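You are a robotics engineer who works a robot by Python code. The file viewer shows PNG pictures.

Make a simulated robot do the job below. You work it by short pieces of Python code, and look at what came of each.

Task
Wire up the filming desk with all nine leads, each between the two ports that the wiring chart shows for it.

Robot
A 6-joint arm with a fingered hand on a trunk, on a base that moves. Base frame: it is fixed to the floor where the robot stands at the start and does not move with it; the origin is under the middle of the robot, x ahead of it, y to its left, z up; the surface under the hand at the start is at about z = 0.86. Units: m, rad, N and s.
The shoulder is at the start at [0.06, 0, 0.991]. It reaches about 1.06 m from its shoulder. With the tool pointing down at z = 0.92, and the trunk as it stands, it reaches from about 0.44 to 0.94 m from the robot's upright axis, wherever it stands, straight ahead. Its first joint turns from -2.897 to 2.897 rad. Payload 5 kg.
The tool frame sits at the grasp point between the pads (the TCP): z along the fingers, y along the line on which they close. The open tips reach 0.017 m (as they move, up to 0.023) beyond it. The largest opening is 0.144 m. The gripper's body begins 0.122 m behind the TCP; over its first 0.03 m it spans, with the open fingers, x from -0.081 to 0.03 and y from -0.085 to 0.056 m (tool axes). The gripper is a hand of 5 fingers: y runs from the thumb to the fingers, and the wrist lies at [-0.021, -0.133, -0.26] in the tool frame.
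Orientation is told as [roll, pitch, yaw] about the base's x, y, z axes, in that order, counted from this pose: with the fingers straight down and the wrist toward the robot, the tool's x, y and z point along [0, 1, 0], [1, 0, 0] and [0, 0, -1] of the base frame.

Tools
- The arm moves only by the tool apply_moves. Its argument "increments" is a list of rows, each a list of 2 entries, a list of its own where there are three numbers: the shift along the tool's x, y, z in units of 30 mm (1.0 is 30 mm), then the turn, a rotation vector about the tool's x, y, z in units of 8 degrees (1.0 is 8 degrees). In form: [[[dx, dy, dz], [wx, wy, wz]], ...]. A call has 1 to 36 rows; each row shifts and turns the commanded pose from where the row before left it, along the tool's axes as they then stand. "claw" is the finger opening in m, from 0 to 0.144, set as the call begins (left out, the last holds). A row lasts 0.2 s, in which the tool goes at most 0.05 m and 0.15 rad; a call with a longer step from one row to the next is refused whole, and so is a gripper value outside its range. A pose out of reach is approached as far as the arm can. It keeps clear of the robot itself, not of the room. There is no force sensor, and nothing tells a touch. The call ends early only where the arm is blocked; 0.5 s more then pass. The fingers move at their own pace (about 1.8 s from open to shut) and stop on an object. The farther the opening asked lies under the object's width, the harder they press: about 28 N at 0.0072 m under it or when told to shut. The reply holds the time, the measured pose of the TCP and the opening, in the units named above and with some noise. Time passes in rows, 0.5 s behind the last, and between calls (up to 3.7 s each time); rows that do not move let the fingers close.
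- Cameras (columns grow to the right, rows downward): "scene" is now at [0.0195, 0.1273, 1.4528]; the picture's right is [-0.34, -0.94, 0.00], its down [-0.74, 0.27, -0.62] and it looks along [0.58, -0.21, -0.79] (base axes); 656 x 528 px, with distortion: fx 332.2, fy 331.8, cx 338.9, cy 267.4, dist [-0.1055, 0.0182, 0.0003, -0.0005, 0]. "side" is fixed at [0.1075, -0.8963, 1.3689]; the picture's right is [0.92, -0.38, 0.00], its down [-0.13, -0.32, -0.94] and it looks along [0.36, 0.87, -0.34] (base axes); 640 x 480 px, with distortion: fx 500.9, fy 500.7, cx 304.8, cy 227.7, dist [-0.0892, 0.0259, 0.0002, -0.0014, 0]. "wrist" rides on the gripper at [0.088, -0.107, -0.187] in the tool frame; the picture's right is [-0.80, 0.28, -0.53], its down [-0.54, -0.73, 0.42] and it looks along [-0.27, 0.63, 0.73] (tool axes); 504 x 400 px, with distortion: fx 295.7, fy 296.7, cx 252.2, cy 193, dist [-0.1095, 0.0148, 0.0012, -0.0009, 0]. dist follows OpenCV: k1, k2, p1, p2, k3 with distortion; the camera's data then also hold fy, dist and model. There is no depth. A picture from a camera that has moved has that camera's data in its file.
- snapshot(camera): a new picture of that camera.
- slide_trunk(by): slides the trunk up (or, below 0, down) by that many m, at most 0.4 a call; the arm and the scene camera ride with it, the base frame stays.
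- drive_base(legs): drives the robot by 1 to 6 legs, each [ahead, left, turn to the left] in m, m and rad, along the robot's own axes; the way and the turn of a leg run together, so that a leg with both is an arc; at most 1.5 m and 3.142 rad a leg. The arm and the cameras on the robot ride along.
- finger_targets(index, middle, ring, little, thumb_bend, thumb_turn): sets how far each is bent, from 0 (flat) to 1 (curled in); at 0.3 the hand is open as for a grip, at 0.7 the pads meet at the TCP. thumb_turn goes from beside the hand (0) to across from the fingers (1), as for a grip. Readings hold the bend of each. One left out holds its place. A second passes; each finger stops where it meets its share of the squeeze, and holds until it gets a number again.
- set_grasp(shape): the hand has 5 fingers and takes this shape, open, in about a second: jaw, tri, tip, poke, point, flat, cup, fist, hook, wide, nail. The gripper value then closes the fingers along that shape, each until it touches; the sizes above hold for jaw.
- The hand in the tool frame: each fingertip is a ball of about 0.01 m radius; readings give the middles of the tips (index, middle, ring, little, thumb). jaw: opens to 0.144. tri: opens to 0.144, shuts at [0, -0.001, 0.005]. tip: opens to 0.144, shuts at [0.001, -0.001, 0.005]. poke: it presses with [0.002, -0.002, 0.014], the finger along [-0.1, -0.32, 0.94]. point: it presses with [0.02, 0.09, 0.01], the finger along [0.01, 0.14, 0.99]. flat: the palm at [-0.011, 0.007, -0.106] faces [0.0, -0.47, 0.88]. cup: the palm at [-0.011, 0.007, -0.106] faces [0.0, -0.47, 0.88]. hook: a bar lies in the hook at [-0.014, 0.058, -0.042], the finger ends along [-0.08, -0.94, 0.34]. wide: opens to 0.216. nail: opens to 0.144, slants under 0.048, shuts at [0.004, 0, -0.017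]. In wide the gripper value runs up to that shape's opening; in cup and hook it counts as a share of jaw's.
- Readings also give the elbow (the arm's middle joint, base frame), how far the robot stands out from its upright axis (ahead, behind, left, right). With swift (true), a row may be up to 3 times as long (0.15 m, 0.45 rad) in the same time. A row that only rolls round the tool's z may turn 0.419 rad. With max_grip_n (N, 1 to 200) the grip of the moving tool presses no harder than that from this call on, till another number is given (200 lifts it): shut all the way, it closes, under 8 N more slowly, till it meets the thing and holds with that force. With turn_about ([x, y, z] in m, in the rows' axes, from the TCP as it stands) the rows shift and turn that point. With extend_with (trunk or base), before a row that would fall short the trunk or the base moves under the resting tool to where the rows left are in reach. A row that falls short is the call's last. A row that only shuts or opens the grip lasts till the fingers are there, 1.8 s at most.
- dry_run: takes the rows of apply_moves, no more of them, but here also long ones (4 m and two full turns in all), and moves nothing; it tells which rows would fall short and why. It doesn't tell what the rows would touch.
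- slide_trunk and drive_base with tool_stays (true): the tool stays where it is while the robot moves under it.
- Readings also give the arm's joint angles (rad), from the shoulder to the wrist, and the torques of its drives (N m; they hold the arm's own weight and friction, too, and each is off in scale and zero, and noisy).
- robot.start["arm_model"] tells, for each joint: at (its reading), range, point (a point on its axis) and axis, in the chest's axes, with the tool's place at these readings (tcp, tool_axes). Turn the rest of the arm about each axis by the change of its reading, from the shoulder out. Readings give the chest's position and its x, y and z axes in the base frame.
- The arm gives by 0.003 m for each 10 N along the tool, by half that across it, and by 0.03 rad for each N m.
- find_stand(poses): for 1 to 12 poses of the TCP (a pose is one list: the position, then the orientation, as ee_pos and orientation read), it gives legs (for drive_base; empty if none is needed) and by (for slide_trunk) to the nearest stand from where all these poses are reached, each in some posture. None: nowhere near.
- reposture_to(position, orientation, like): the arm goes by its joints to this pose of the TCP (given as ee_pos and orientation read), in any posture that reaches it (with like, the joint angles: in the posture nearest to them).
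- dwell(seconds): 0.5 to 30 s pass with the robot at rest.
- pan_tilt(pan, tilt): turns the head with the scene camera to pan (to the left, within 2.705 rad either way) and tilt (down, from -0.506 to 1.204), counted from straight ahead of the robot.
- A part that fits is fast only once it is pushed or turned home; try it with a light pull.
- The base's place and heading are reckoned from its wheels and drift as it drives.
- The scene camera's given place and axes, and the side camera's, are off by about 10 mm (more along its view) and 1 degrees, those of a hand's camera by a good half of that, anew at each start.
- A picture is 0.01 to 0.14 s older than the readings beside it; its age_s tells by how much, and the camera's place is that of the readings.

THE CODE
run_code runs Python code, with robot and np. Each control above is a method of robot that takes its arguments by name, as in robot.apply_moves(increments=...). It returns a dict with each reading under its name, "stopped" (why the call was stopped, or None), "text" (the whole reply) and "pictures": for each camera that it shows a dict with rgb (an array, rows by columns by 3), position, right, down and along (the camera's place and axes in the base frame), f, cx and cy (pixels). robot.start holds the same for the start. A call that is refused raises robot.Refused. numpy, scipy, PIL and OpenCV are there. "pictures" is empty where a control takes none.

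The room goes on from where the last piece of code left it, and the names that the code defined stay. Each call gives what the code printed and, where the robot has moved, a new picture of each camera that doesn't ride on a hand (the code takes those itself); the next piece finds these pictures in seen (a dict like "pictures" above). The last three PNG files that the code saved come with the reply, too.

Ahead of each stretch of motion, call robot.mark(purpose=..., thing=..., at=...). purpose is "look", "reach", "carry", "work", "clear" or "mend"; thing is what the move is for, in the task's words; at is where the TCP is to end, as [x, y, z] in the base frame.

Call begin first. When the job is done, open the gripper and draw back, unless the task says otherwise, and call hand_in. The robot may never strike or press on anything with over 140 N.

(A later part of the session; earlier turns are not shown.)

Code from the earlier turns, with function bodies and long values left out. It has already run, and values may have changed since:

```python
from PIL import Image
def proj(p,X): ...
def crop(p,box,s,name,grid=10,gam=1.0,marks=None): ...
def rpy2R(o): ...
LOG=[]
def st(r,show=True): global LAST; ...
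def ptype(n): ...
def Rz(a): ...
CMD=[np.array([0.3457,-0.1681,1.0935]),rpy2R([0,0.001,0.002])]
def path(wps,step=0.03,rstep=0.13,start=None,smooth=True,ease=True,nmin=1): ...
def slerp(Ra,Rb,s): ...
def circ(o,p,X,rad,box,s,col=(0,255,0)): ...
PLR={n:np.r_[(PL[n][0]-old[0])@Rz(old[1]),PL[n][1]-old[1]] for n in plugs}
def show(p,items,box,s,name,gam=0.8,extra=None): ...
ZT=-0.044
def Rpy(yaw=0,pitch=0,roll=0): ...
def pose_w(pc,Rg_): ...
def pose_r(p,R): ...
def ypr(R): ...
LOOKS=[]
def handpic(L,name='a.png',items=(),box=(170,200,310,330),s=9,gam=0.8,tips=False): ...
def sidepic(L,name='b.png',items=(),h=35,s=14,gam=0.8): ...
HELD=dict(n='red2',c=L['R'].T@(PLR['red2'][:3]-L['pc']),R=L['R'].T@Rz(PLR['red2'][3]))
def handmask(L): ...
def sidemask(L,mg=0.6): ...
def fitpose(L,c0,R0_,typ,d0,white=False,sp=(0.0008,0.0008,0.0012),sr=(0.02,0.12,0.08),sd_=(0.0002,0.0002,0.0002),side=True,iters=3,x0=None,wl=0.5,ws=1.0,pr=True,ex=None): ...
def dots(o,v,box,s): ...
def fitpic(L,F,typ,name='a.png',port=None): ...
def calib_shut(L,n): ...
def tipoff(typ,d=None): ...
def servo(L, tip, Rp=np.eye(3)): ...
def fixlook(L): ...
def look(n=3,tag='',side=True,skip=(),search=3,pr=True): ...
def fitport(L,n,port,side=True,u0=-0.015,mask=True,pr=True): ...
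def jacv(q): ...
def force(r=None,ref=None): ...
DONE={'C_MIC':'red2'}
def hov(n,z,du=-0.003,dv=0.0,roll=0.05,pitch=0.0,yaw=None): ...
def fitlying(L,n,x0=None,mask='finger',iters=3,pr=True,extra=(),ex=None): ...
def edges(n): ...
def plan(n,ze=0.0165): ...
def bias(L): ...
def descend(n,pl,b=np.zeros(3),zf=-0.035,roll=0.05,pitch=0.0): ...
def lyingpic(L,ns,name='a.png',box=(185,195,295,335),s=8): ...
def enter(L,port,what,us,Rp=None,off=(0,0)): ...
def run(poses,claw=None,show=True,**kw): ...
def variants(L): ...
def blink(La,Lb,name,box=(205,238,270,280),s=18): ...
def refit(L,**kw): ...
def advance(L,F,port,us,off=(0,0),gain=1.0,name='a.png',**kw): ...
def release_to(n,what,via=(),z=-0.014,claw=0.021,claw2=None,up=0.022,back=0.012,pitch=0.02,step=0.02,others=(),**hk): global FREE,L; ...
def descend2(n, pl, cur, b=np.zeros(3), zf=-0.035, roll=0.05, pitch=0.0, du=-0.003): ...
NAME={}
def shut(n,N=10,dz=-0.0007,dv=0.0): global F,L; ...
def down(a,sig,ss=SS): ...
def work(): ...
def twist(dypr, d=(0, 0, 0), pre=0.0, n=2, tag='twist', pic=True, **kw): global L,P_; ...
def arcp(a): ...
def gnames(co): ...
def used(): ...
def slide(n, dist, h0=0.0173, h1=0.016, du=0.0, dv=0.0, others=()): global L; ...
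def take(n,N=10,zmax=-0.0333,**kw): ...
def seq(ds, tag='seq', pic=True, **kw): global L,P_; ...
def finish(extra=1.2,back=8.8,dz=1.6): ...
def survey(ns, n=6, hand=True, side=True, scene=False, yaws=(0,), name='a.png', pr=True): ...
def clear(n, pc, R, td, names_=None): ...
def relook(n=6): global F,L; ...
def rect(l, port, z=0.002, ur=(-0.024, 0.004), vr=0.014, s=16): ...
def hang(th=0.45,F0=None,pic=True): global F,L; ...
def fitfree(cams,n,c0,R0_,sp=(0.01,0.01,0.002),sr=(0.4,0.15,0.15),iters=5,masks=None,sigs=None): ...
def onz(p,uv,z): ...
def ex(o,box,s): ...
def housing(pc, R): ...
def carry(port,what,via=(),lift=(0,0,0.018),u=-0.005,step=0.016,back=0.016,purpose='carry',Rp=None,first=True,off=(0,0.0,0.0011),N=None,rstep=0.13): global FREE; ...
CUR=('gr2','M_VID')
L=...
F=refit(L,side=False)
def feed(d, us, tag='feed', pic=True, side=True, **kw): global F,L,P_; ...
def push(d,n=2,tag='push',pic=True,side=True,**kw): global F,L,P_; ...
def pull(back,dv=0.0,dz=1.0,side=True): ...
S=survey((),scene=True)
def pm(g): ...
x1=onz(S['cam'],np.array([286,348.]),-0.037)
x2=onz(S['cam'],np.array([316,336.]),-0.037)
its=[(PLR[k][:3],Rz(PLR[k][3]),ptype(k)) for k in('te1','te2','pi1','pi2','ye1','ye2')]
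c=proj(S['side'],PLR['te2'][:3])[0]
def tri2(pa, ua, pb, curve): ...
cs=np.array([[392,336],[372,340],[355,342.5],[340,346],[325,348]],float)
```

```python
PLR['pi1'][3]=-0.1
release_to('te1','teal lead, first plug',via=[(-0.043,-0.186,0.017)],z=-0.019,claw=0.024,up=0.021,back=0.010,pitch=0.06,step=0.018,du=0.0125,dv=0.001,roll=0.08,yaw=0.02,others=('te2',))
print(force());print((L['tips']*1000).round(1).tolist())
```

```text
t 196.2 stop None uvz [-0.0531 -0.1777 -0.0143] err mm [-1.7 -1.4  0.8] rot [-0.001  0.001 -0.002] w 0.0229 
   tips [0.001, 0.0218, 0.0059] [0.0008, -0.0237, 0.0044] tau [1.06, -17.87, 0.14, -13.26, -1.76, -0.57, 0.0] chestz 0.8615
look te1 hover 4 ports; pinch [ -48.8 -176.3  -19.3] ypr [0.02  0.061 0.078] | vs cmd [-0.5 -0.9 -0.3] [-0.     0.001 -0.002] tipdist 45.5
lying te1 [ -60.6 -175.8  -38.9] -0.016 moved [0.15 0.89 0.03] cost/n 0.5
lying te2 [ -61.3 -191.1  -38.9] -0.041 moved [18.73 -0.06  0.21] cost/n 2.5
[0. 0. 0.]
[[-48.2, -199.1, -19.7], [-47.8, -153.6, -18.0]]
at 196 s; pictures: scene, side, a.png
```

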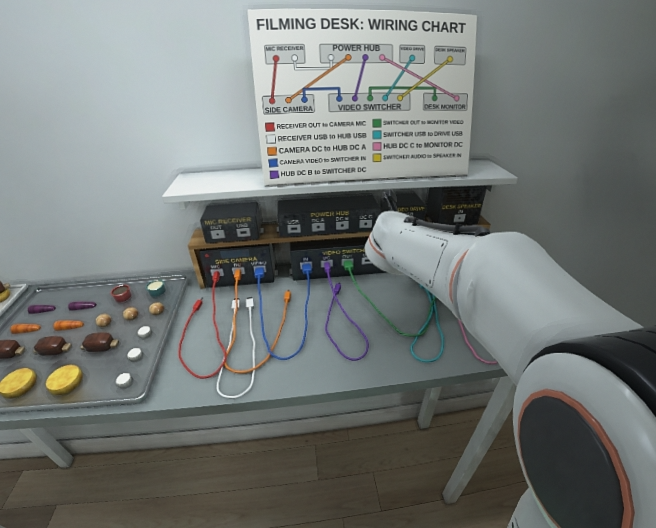

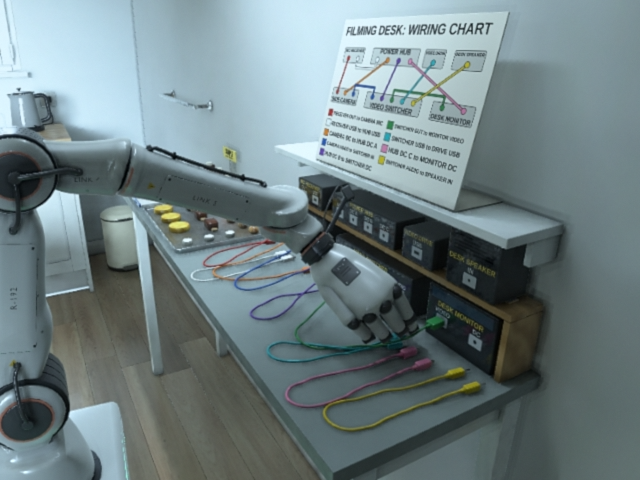

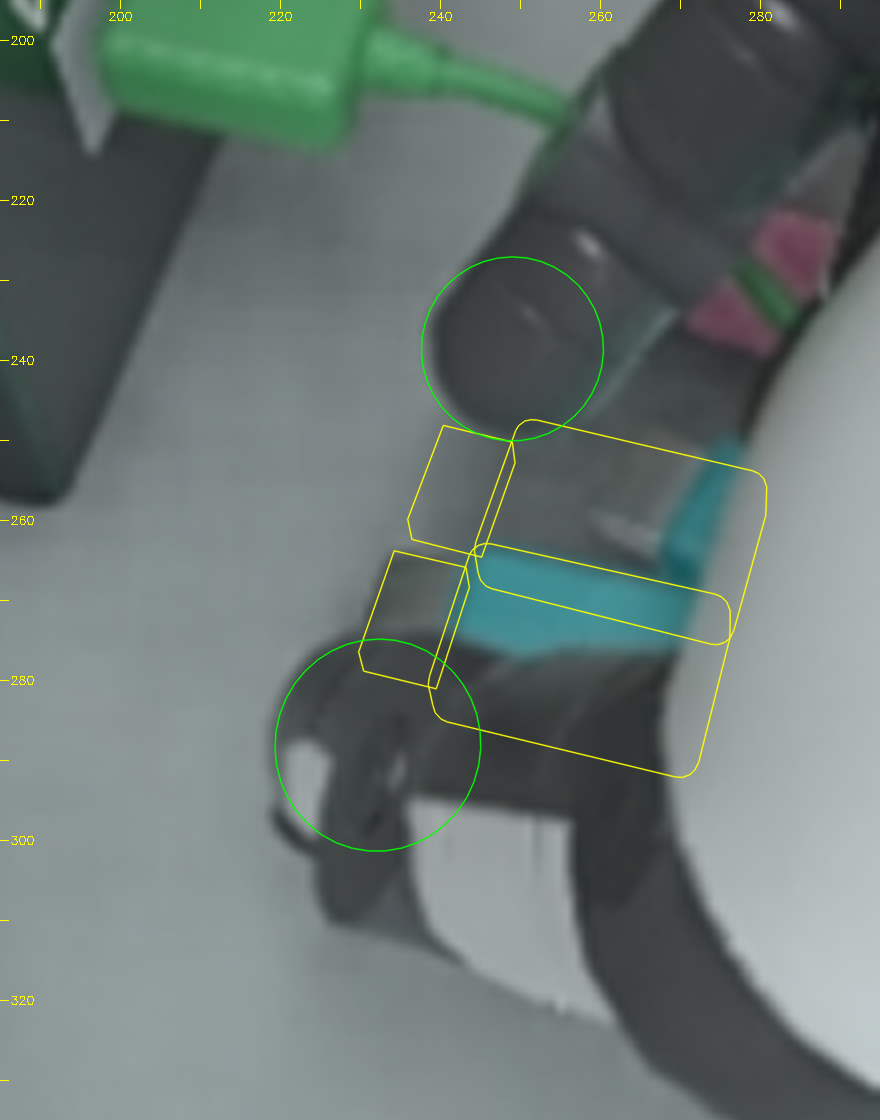

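```python
PLR['te2']=np.array([-0.0805,-0.1915,-0.0389,-0.249])
for uv in((259,259.5),(265,247.5),(268.5,262),(274,250)): print((onz(L['cam'],np.array(uv,float),-0.0367)*1000).round(1))
handpic(L,'a.png',items=[(PLR[k][:3],Rz(PLR[k][3]),'usb') for k in('te1','te2')],box=(220,225,300,300),s=14,gam=0.6,tips=True)
```

```text
[ -58.2 -190.9  -36.7]
[ -60.5 -203.5  -36.7]
[ -66.6 -190.3  -36.7]
[ -68.7 -202.8  -36.7]
at 196 s; pictures: a.png
```

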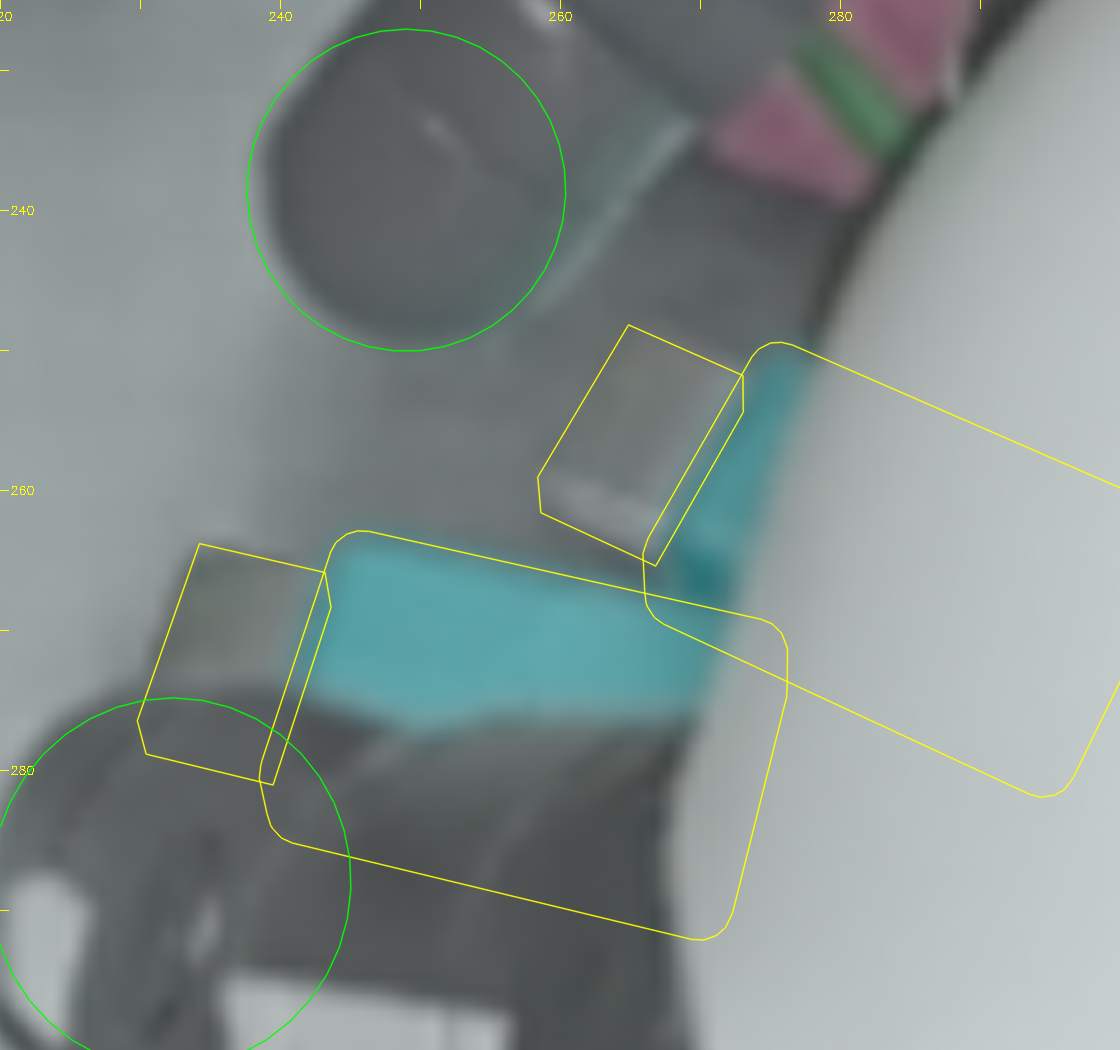

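```python
PLR['te2']=np.array([-0.081,-0.192,-0.0389,-0.22])
def idxpose(idx,R,td): return np.array(idx)-R@[0.0,-td/2-0.0003,0.0013],R
td=0.0455;b=np.array([0.0003,0.0008,0.0003])
A=idxpose([-0.0492,-0.1968,-0.0340],Rpy(0.02,0.06,0.10),td);B=idxpose([-0.0497,-0.1725,-0.0341],Rpy(0.13,0.06,0.10),td)
robot.mark(purpose='reach',thing=NAME['te1']+' (ease it off its neighbour)',at=pose_w(*B)[0].tolist())
ps=path([pose_w(A[0]+b,A[1])],step=0.006)
ps+=[pose_w(A[0]*(1-f)+B[0]*f+b+[0,0.001*f,0],slerp(A[1],B[1],f)) for f in(0.06,0.22,0.43,0.65,0.85,0.97,1)]
run(ps,show=False)
L=look(tag='te1 slid',n=4,skip=tuple(DONE));print(force(),(L['tips']*1000).round(1).tolist())
PLR['te1']=fitlying(L,'te1',x0=np.array([-0.0605,-0.157,-0.0389,0.15]),iters=5)
lyingpic(L,('te1','te2'))
```

```text
look te1 slid 4 ports; pinch [ -52.2 -148.1  -33.1] ypr [0.128 0.058 0.101] | vs cmd [ 0.2 -0.3 -0.3] [-0.003 -0.002  0.001] tipdist 44.3
[-0.3  1.1  1.1] [[-50.6, -169.6, -33.2], [-53.6, -125.5, -31.2]]
lying te1 [ -62.  -152.6  -38.9] 0.25 moved [-1.52  4.36  0.1 ] cost/n 1.4
at 199 s; pictures: scene, side, a.png
```

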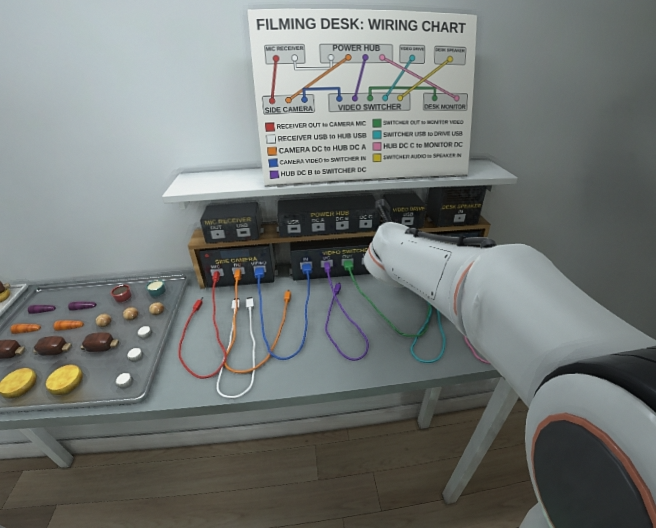

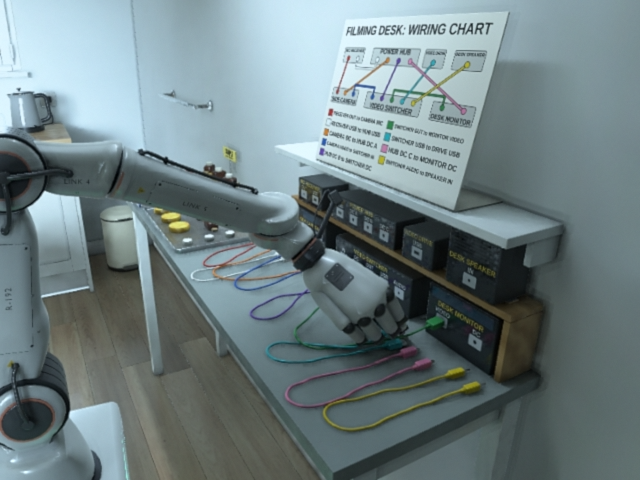

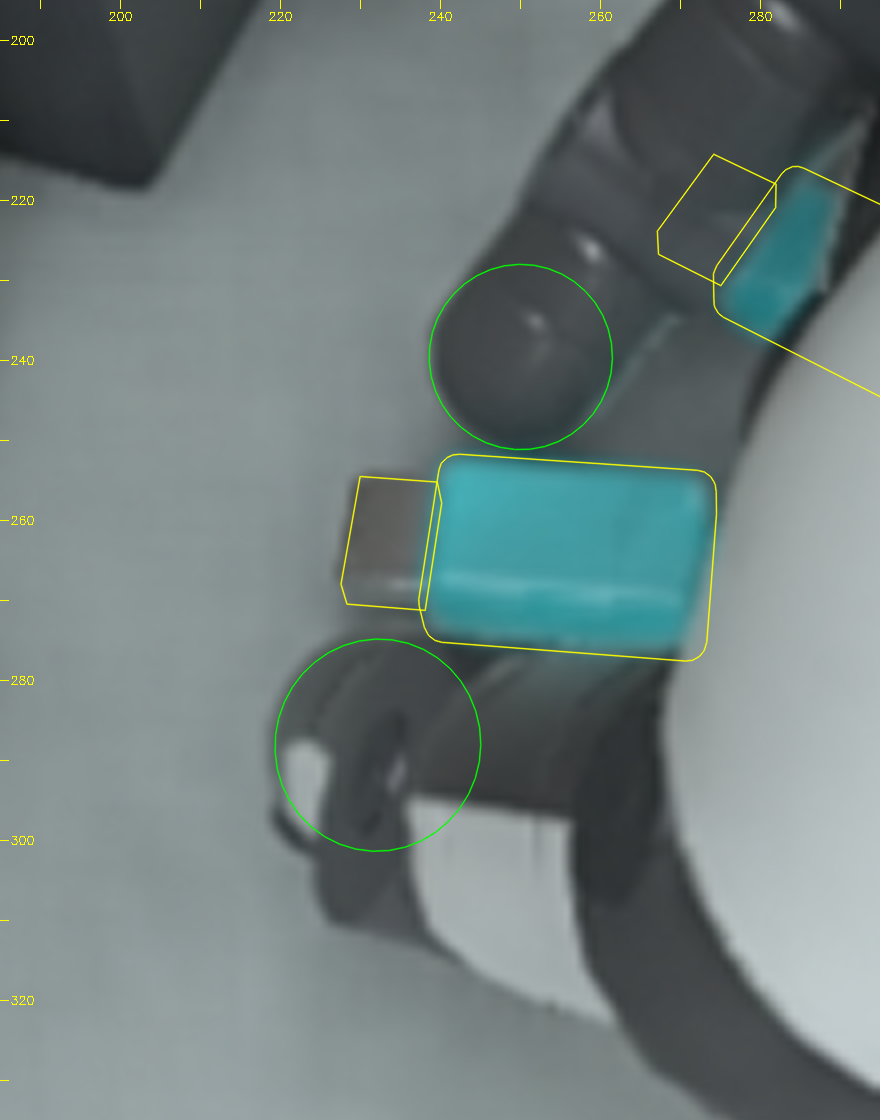

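```python
for i,l in enumerate(LOOKS):
    if l['tag'][4:] in('open','shut'):
        print(i,l['tag'],'tips z',(l['tips'][:,2]*1000).round(1),'pinch z',round(l['pc'][2]*1000,1),'cmd z',round(l['cmd'][0][2]*1000,1),ypr(l['R']).round(3))
for dv in(0.001,0.002,0.003):
    print(dv,clear('te1',*hov('te1',-0.0343,du=-0.005,dv=dv,roll=0.07,pitch=0.03,yaw=0.22),0.0443,['te1','te2']))
```

```text
27 or1 open tips z [-31.6 -32.1] pinch z -34.6 cmd z -35.0 [0.041 0.002 0.049]
29 or1 shut tips z [-33.3 -31.8] pinch z -34.7 cmd z -35.0 [0.041 0.003 0.05 ]
49 bl1 open tips z [-33.8 -32.8] pinch z -33.6 cmd z -35.0 [-0.    -0.     0.048]
50 bl1 shut tips z [-32.9 -32.1] pinch z -33.4 cmd z -35.7 [ 0.002 -0.001  0.052]
63 bl2 open tips z [-34.3 -32.9] pinch z -34.3 cmd z -36.0 [-0.389  0.008  0.094]
64 bl2 open tips z [-34.2 -32.8] pinch z -34.2 cmd z -36.0 [-0.39   0.01   0.094]
65 bl2 shut tips z [-34.1 -32.3] pinch z -34.6 cmd z -36.0 [-0.39   0.011  0.095]
83 pu2 open tips z [-33.9 -31.9] pinch z -33.9 cmd z -36.0 [0.041 0.011 0.098]
84 pu2 shut tips z [-33.5 -33.1] pinch z -33.6 cmd z -36.0 [0.041 0.01  0.096]
94 gr1 open tips z [-34.6 -32. ] pinch z -33.2 cmd z -36.0 [-0.004  0.008  0.097]
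95 gr1 shut tips z [-34.  -32.5] pinch z -33.8 cmd z -36.0 [-0.005  0.009  0.095]
107 gr2 open tips z [-34.2 -31.7] pinch z -33.5 cmd z -36.0 [-0.007  0.014  0.094]
108 gr2 shut tips z [-33.9 -33. ] pinch z -33.8 cmd z -36.0 [-0.009  0.015  0.094]
0.001 {'index-te1': np.float64(3.7), 'index-te2': np.float64(-2.4), 'thumb-te1': np.float64(2.6)}
0.002 {'index-te1': np.float64(2.7), 'index-te2': np.float64(-1.9), 'thumb-te1': np.float64(3.6)}
0.003 {'index-te1': np.float64(1.7), 'index-te2': np.float64(-1.4), 'thumb-te1': np.float64(4.5)}
at 199 s; pictures: none, as the robot has not moved
```

```python
ok=take('te1',N=8,du=-0.004,dv=0.002,yaw=0.245,roll=0.07,pitch=0.025,zf=-0.0355,claw=0.0200,step=0.006,zmax=-0.033)
print(((L['tips']-F['c'])@F['R']*1000).round(1).tolist())
```

```text
look te1 open 4 ports; pinch [ -66.5 -152.2  -34.2] ypr [0.243 0.027 0.073] | vs cmd [-0.1 -0.5  1.3] [-0.002  0.003  0.002] tipdist 41.1
[ 2.7 -0.6 -4.3] [[-61.9, -171.5, -34.1], [-70.2, -131.4, -31.5]]
lying te1 [ -62.3 -151.4  -38.9] 0.242 moved [-0.26  1.25 -0.01] cost/n 1.7
tips in plug frame [[-4.5, -19.6, 4.8], [-2.9, 21.3, 7.4]]
look te1 shut 4 ports; pinch [ -66.9 -152.4  -33.4] ypr [0.244 0.025 0.073] | vs cmd [-0.5 -0.7  2.1] [-0.001  0.001  0.002] tipdist 34.0
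[ 2.3  0.8 -6.1] [[-62.2, -167.7, -35.4], [-69.3, -134.5, -32.4]]
fit c [ -61.5 -149.6  -38.9] ypr [0.233 0.    0.005] TIP [ -40.3 -144.5  -38.9] d [0.8 1.8 0. ] [-0.01   0.     0.005] [-0.6 -0.7 -0. ] cost 26.7 sd [0.2  0.19 0.05 0.01 0.   0.03]
in hand [ 6.   1.1 -5.5] [-0.009 -0.026 -0.067]
[[-4.8, -17.4, 3.6], [-4.1, 16.4, 6.4]]
at 201 s; pictures: scene, side, b.png, a.png
```

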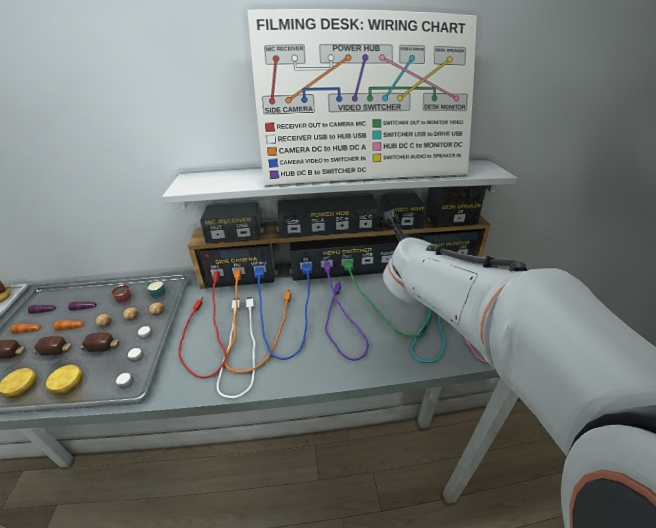

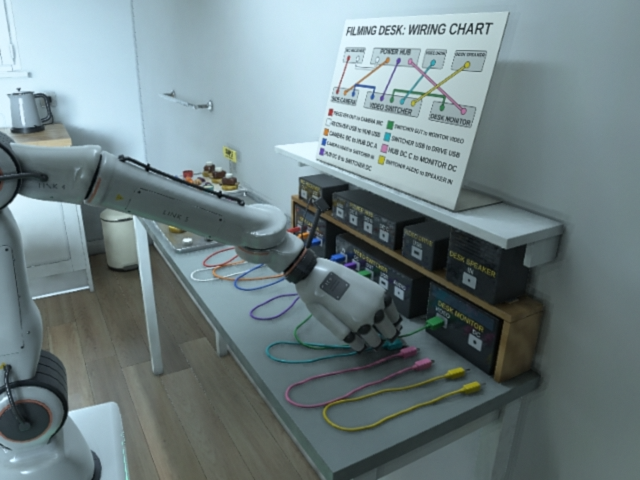

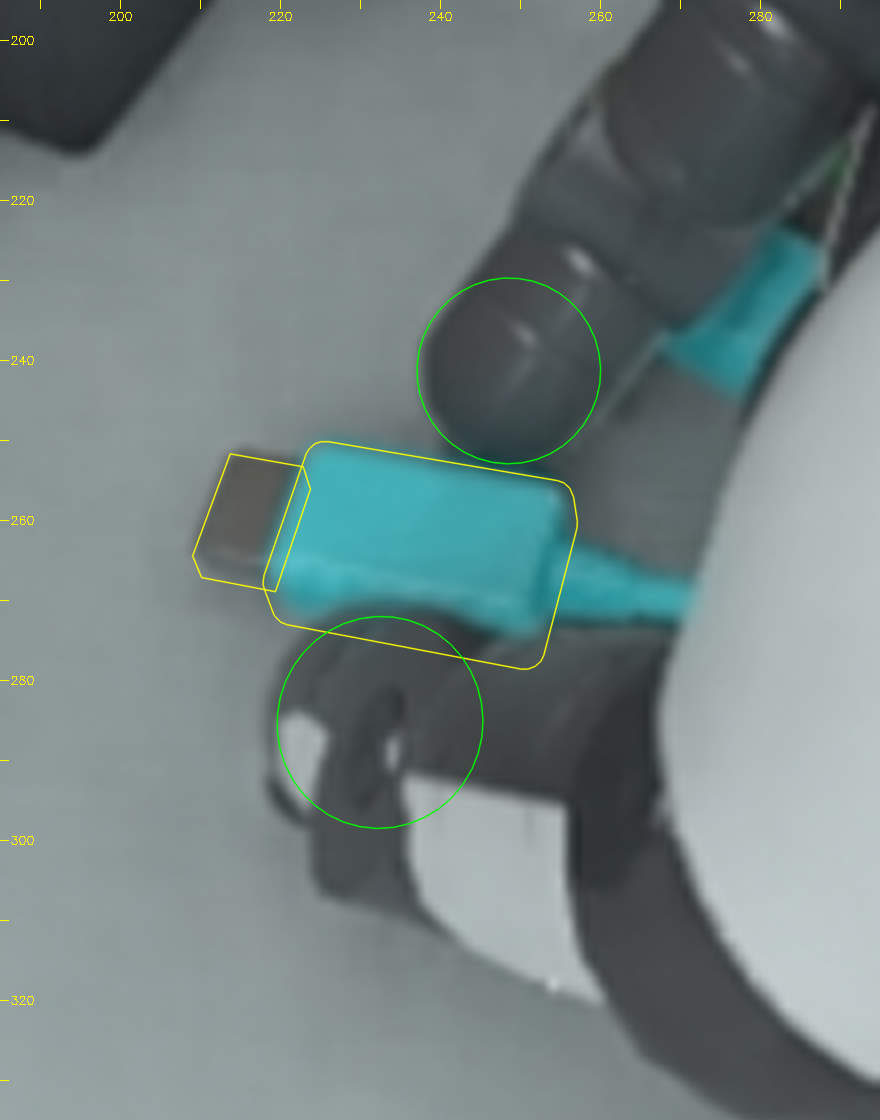

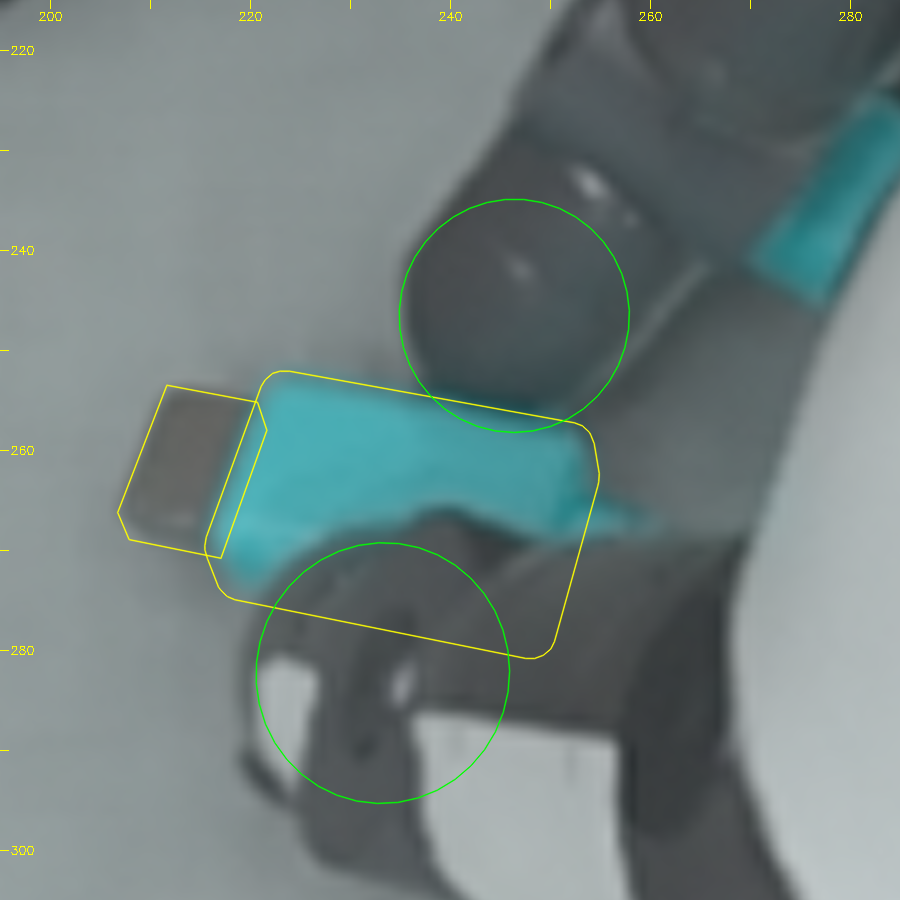

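```python
S=survey((),scene=True)
its=[(PLR[k][:3],Rz(PLR[k][3]),ptype(k)) for k in('te2','pi1','pi2')]
show(S['cam'],its,(190,130,340,300),7,'a.png',0.6)
c=proj(S['side'],PLR['te2'][:3])[0];show(S['side'],its,(c[0]-60,c[1]-35,c[0]+60,c[1]+30),10,'c.png',0.7)
```

```text
at 201 s; pictures: a.png, c.png
```

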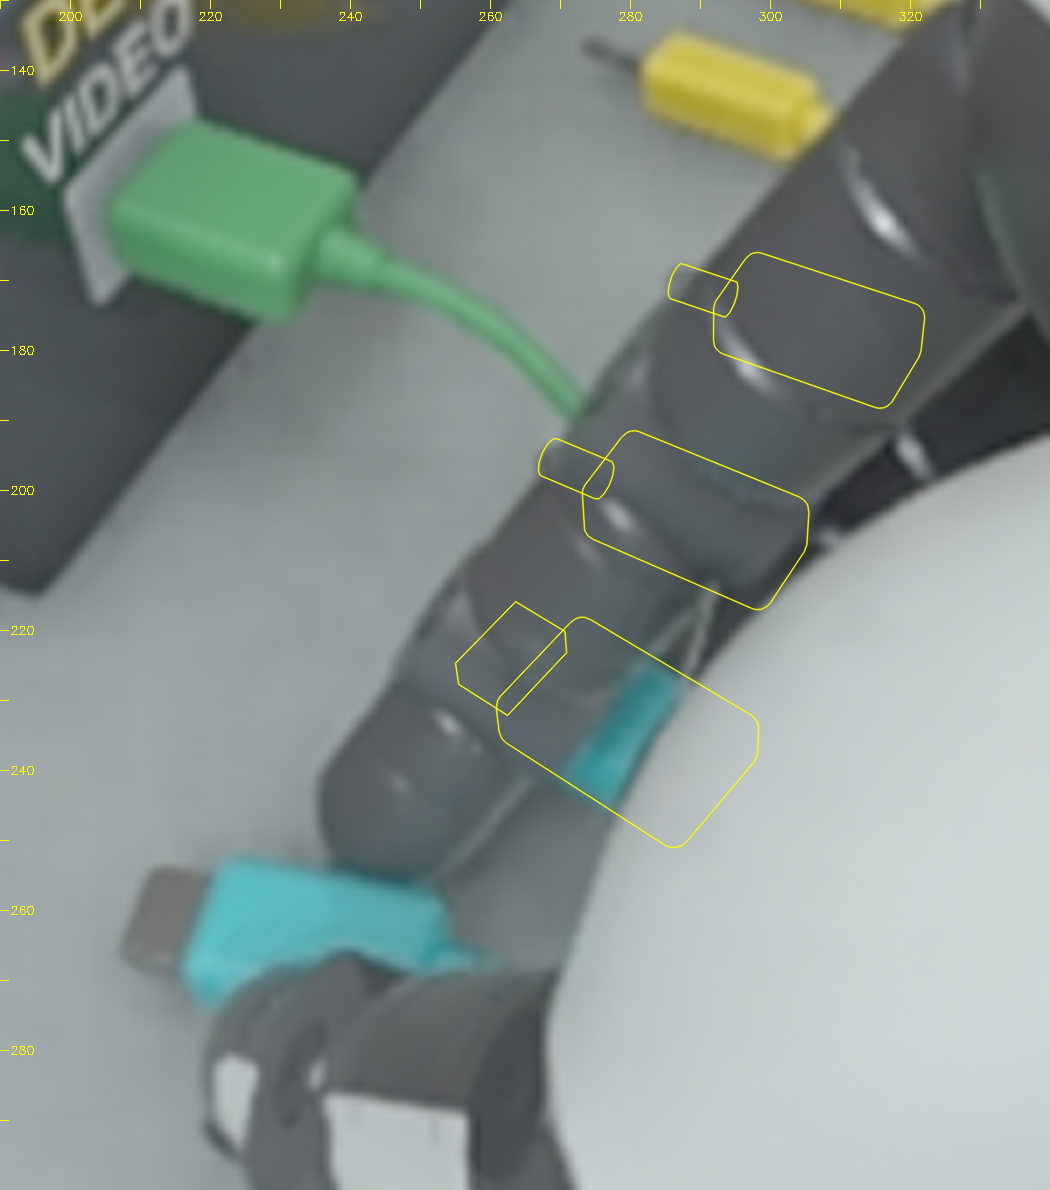

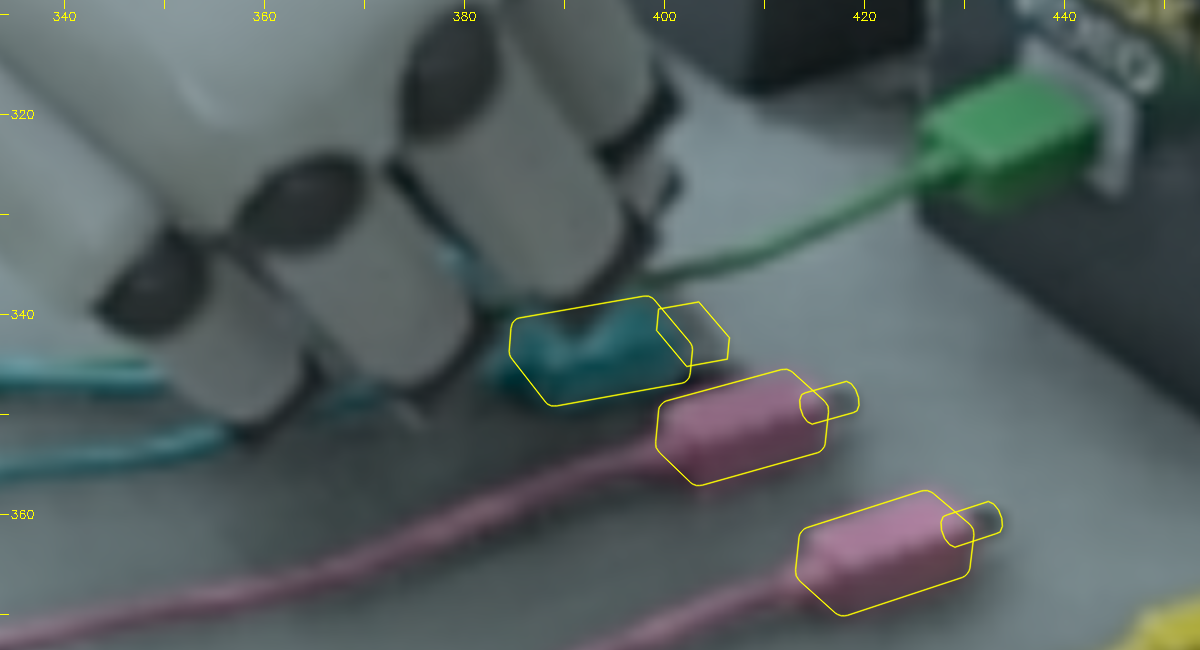

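```python
cp,cR=pose_r(*CMD)
Rh=Rz(-0.10)@HELD['R'].T
pS=np.array([-0.0755,-0.1915,-0.0244])
robot.mark(purpose='carry',thing='rest the teal plug on its twin to grip it deeper',at=pose_w(pS,Rh)[0].tolist())
W=[(cp+[0,-0.002,0.014],slerp(cR,Rh,0.1)),(cp*0.45+pS*0.55+[0,0,0.0105],slerp(cR,Rh,0.65)),(pS+[0,0.001,0.005],Rh),(pS+[0,0,0.0006],Rh)]
ps=[pose_w(cp+[0,0,0.004],cR)];ps+=path([pose_w(*w) for w in W],step=0.009,rstep=0.07,start=ps[0])
run(ps,show=False);FREE=LAST
L=look(tag='te1 over twin',n=4,skip=tuple(DONE));print(force(),(L['tips']*1000).round(1).tolist())
F=refit(L,side=False)
print('tips in plug frame',(((L['tips']-F['c'])@F['R'])*1000).round(1).tolist())
its=[(F['c'],F['R'],'usb')]+[(PLR[k][:3],Rz(PLR[k][3]),ptype(k)) for k in('te2','pi1')]
handpic(L,'a.png',items=its,box=(185,200,305,320),s=8,tips=True)
sidepic(L,'b.png',items=its,h=45,s=12,gam=0.7)
```

```text
look te1 over twin 3 ports; pinch [ -75.3 -193.   -24.8] ypr [-0.084  0.025  0.069] | vs cmd [ 0.2 -1.5 -1. ] [ 0.005 -0.001  0.001] tipdist 17.2
[0. 0. 0.] [[-74.7, -200.9, -24.3], [-74.8, -183.7, -23.4]]
fit c [ -69.5 -192.   -30.3] ypr [-0.095  0.007 -0.004] TIP [ -47.7 -194.1  -30.5] d [-0.1 -0.   0. ] [-0.     0.008 -0.005] [-0.  0. -0.] cost 2.7 sd [0.89 0.3  1.14 0.01 0.11 0.08]
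tips in plug frame [[-4.4, -9.3, 6.0], [-6.2, 7.7, 6.9]]
at 203 s; pictures: scene, side, a.png, b.png
```

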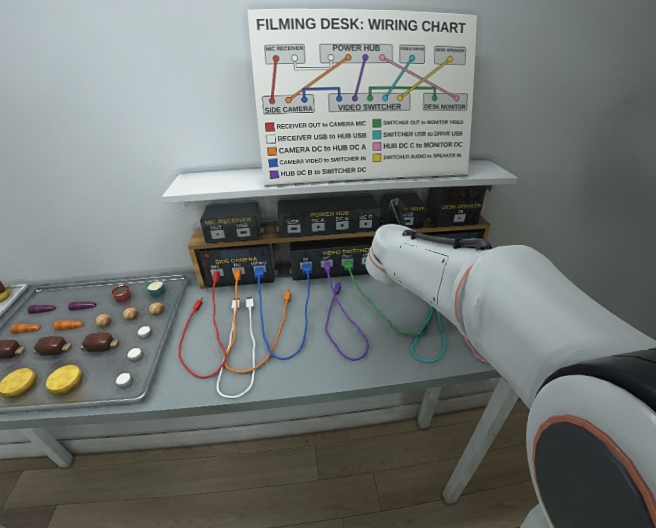

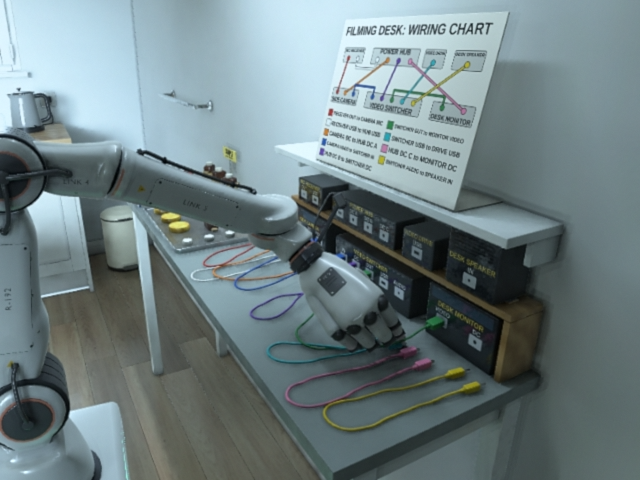

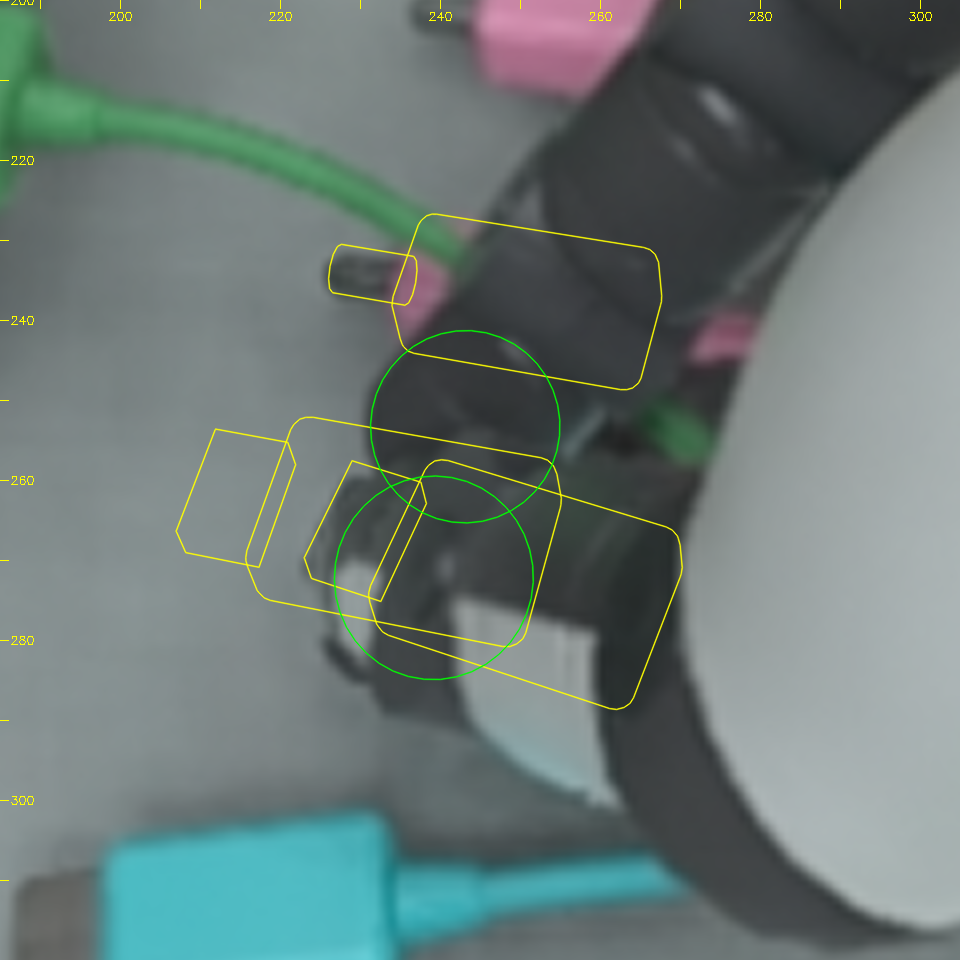

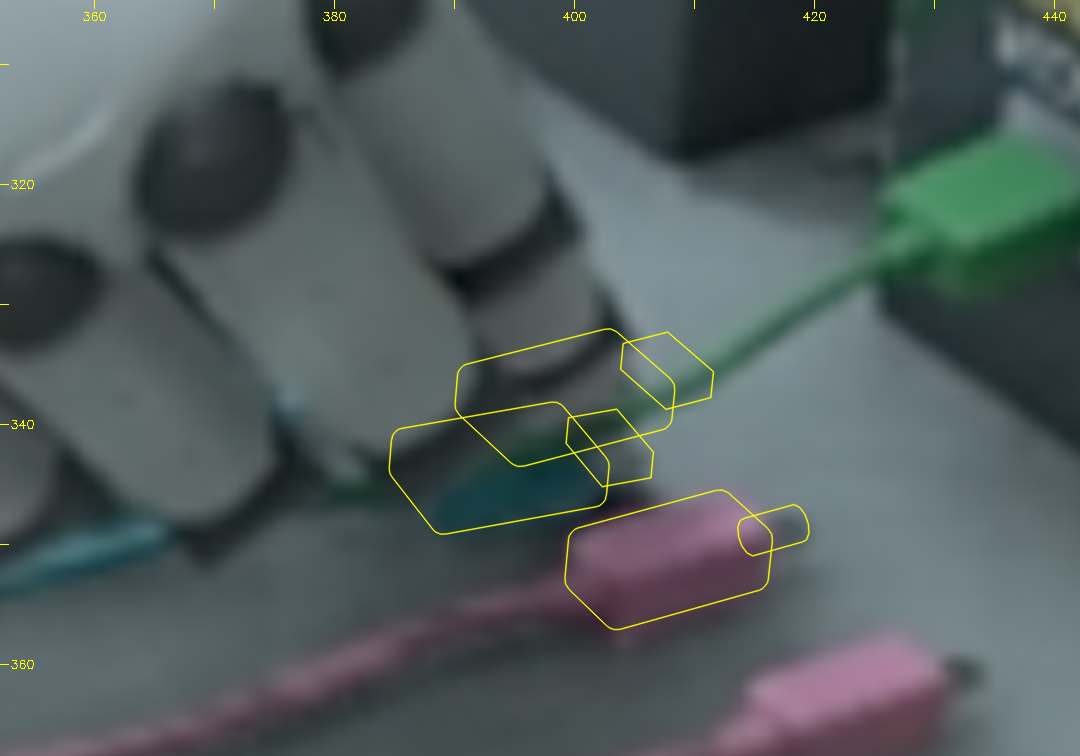

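```python
HELD.clear()
PLR['te1']=fitlying(L,'te1',x0=np.array([-0.0615,-0.152,-0.0389,0.2]),mask='none',iters=6)
handpic(L,'a.png',items=[(PLR[k][:3],Rz(PLR[k][3]),ptype(k)) for k in('te1','te2','pi1')],box=(160,200,380,400),s=5,tips=True)
for r in LOG[-4:]: print(r['t'],r['gripper_width'],r['bend'],r['fingertips'][0],r['fingertips'][4])
for i,l in enumerate(LOOKS):
    if l['tag'][4:] in('open','shut'): print(l['tag'],l['r']['bend'],l['r']['fingertips'][0],l['r']['fingertips'][4],l['r']['gripper_width'])
```

```text
lying te1 [ -61.2 -153.6  -38.9] 0.265 moved [ 0.26 -1.61  0.07] cost/n 1.8
198.7 0.0232 [0.63, 0.93, 0.95, 0.96, 0.64, 1.0] [0.0004, 0.0206, 0.0045] [0.0008, -0.0237, 0.0044]
200.0 0.0225 [0.65, 0.93, 0.95, 0.96, 0.64, 1.0] [0.0008, 0.0189, 0.0053] [0.0018, -0.0221, 0.0034]
200.7 0.0062 [0.65, 0.93, 0.95, 0.96, 0.67, 1.0] [0.0001, 0.0149, 0.0075] [0.0013, -0.019, 0.0051]
203.0 0.0001 [0.7, 0.98, 0.99, 1.0, 0.7, 1.0] [0.0016, 0.0068, 0.0056] [0.0002, -0.0102, 0.0035]
or1 open [0.68, 0.95, 0.97, 0.98, 0.65, 1.0] [0.0022, 0.0158, 0.0032] [0.0015, -0.0151, 0.0028] 0.0186
or1 shut [0.67, 0.98, 0.99, 1.0, 0.66, 1.0] [0.0021, 0.0149, 0.0051] [0.0017, -0.0142, 0.0025] 0.0161
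bl1 open [0.62, 0.93, 0.95, 0.96, 0.64, 1.0] [0.0001, 0.0226, 0.0058] [0.0004, -0.0213, 0.0041] 0.0222
bl1 shut [0.64, 0.93, 0.95, 0.96, 0.66, 1.0] [0.0011, 0.0181, 0.0055] [0.0017, -0.0209, 0.0045] 0.0142
bl2 open [0.64, 0.93, 0.95, 0.96, 0.63, 1.0] [0.0008, 0.0203, 0.0047] [-0.0003, -0.0236, 0.0039] 0.0255
bl2 open [0.64, 0.93, 0.95, 0.96, 0.63, 1.0] [0.0008, 0.0203, 0.0047] [-0.0003, -0.0236, 0.0039] 0.0255
bl2 shut [0.66, 0.97, 0.99, 1.0, 0.65, 1.0] [0.0017, 0.0176, 0.005] [0.0008, -0.0192, 0.0035] 0.0213
pu2 open [0.66, 0.93, 0.95, 0.96, 0.67, 1.0] [0.0007, 0.0171, 0.0047] [0.001, -0.0187, 0.0041] 0.0132
pu2 shut [0.67, 0.93, 0.96, 0.97, 0.68, 1.0] [0.0012, 0.0138, 0.0052] [0.0002, -0.0145, 0.0051] 0.0077
gr1 open [0.63, 0.93, 0.95, 0.96, 0.64, 1.0] [0.0005, 0.0209, 0.0062] [0.0, -0.0222, 0.0045] 0.0214
gr1 shut [0.64, 0.96, 0.98, 0.99, 0.66, 1.0] [0.0016, 0.0192, 0.0056] [0.0006, -0.0183, 0.0046] 0.0157
gr2 open [0.63, 0.93, 0.95, 0.96, 0.64, 1.0] [0.0018, 0.0222, 0.0064] [0.0001, -0.0219, 0.0036] 0.0233
gr2 shut [0.65, 0.96, 0.98, 0.99, 0.65, 1.0] [0.0023, 0.0178, 0.0063] [-0.0005, -0.0195, 0.0043] 0.0156
te1 open [0.65, 0.93, 0.95, 0.96, 0.64, 1.0] [0.0008, 0.0189, 0.0053] [0.0018, -0.0221, 0.0034] 0.0225
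te1 shut [0.65, 0.93, 0.95, 0.96, 0.67, 1.0] [0.0001, 0.0149, 0.0075] [0.0013, -0.019, 0.0051] 0.0062
at 203 s; pictures: a.png
```

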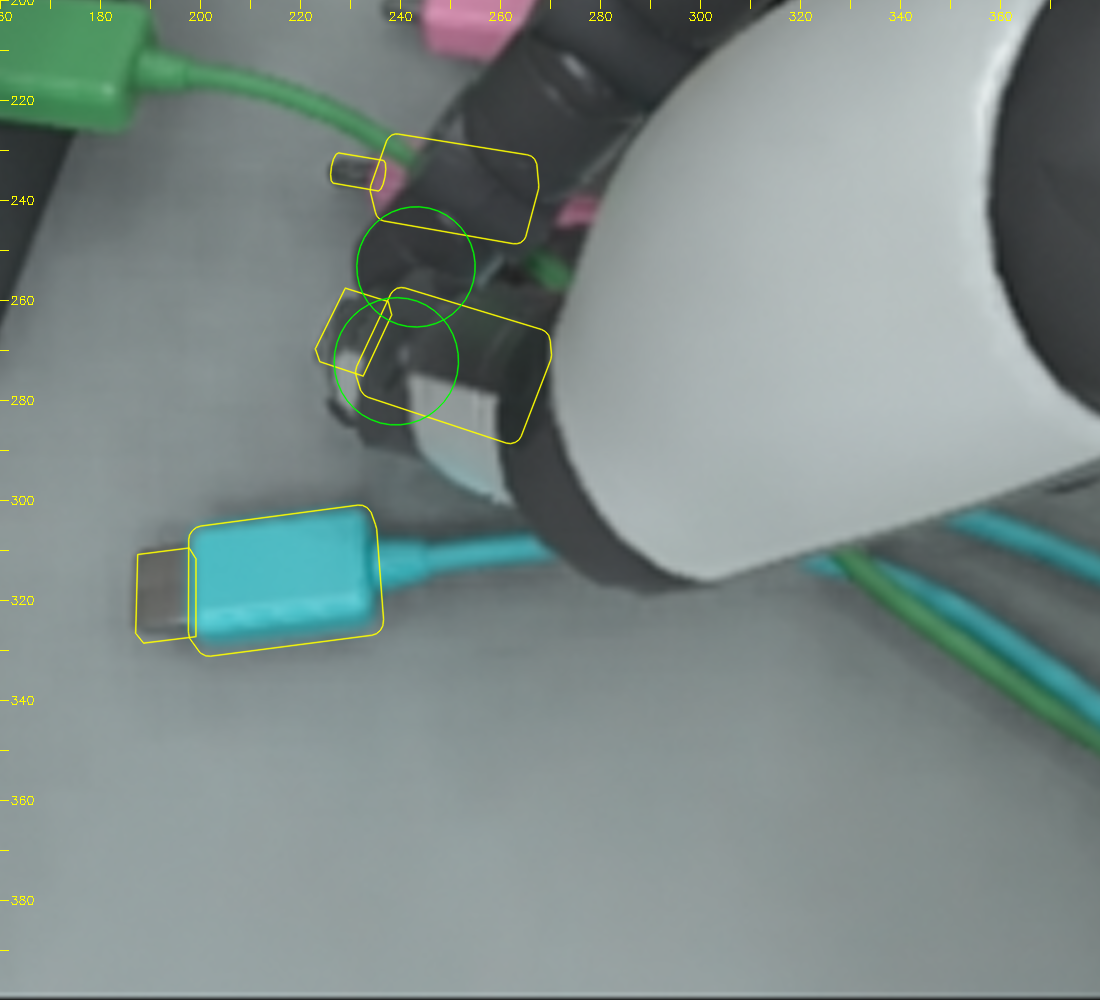

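```python
for i,r in enumerate(LOG):
    if r.get('shape')=='nail' or (i+1<len(LOG) and LOG[i+1].get('shape')=='nail') or (i>0 and LOG[i-1].get('shape')=='nail'):
        pc_,R_=pose_r(np.array(r['ee_pos']),rpy2R(r['orientation']))
        print(i,r['t'],r['shape'],(pc_*1000).round(1),ypr(R_).round(3),r['gripper_width'],r['bend'],r['fingertips'])
print([(i,l['tag'],l['r']['shape']) for i,l in enumerate(LOOKS[:30])])
```

```text
12 21.9 tip [-52.8 308.5   4.2] [ 0.009 -0.001  0.065] 0.0035 [0.7, 0.96, 0.97, 0.98, 0.68, 1.0] [[0.0018, 0.009, 0.0058], [-0.0125, -0.0055, -0.0726], [-0.0351, -0.0093, -0.0841], [-0.0511, -0.011, -0.0921], [0.0012, -0.0126, 0.004]]
13 22.8 nail [-52.9 308.7   4.1] [ 0.011 -0.003  0.063] 0.133 [0.31, 0.93, 0.95, 0.96, 0.3, 0.97] [[-0.0008, 0.079, 0.004], [-0.0122, -0.0041, -0.067], [-0.0362, -0.0096, -0.0792], [-0.0521, -0.0117, -0.0879], [-0.0001, -0.0785, 0.0039]]
14 23.7 nail [-61.1 308.    3.5] [-0.083 -0.002  0.028] 0.1031 [0.41, 0.93, 0.95, 0.96, 0.42, 0.99] [[-0.0008, 0.061, 0.0053], [-0.0122, -0.0041, -0.067], [-0.0362, -0.0096, -0.0792], [-0.0521, -0.0117, -0.0879], [0.0005, -0.0618, 0.0044]]
15 24.8 nail [-61.2 308.3   3.9] [-0.084 -0.003  0.028] 0.0325 [0.72, 0.93, 0.95, 0.96, 0.48, 1.0] [[0.0028, 0.0239, -0.0172], [-0.0122, -0.0041, -0.067], [-0.0362, -0.0096, -0.0792], [-0.0521, -0.0117, -0.0879], [0.0022, -0.0286, -0.0181]]
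16 26.0 tip [-61.1 308.3   3.9] [-0.081 -0.002  0.027] 0.1327 [0.33, 0.93, 0.95, 0.96, 0.31, 0.98] [[-0.0006, 0.0769, 0.0045], [-0.0122, -0.0041, -0.067], [-0.0362, -0.0096, -0.0792], [-0.0521, -0.0117, -0.0879], [0.0012, -0.0799, 0.0044]]
[(0, 'red2 open', 'tip'), (1, 'red2 shut', 'tip'), (2, 'red2 lifted', 'tip'), (3, 'red2 lifted again', 'tip'), (4, 'red2 down', 'tip'), (5, 'red2 released', 'tip'), (6, 'red2 open low', 'tip'), (7, 'red2 shut5', 'tip'), (8, 'red2 carried', 'tip'), (9, 'nail 20', 'nail'), (10, 'nail 20', 'nail'), (11, 'red2 open 3', 'tip'), (12, 'shut8', 'tip'), (13, 'shut8 later', 'tip'), (14, 'lift8', 'tip'), (15, 'red2 pre', 'tip'), (16, 'red2 near', 'tip'), (17, 'red2 in5', 'tip'), (18, 'red2 home?', 'tip'), (19, 'red2 let go', 'tip'), (20, 'regrip', 'tip'), (21, 'pressed', 'tip'), (22, 'pressed2', 'tip'), (23, 'pressed3', 'tip'), (24, 'pressed4', 'tip'), (25, 'pull', 'tip'), (26, 'or1 hover', 'tip'), (27, 'or1 open', 'tip'), (28, 'or1 open2', 'tip'), (29, 'or1 shut', 'tip')]
at 203 s; pictures: none, as the robot has not moved
```

```python
l=LOOKS[10];o1=crop(l['cam'],(170,190,330,350),5,None,gam=0.6)
c=proj(l['side'],l['pc'])[0];o2=crop(l['side'],(c[0]-40,c[1]-50,c[0]+30,c[1]+20),800/70,None,gam=0.6)
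Image.fromarray(np.hstack([o1[:800],o2[:800]])).save('a.png')
l=[x for x in LOOKS if x['tag']=='gr2 beside'][0];c=proj(l['side'],l['tips'][0])[0]
def ex(o,box,s):
    circ(o,l['side'],l['tips'][0],0.009,box,s)
    X=l['tips'][0].copy();X[2]=ZT;circ(o,l['side'],X,0.0005,box,s,(255,0,0))
o1=show(l['side'],[],(c[0]-20,c[1]-25,c[0]+15,c[1]+15),20,None,0.5,ex)
l2=LOOKS[-1];o2=crop(l2['cam'],(210,225,290,305),10,None,gam=0.5)
Image.fromarray(np.hstack([o1[:800],o2[:800]])).save('b.png')
```

```text
at 203 s; pictures: a.png, b.png
```

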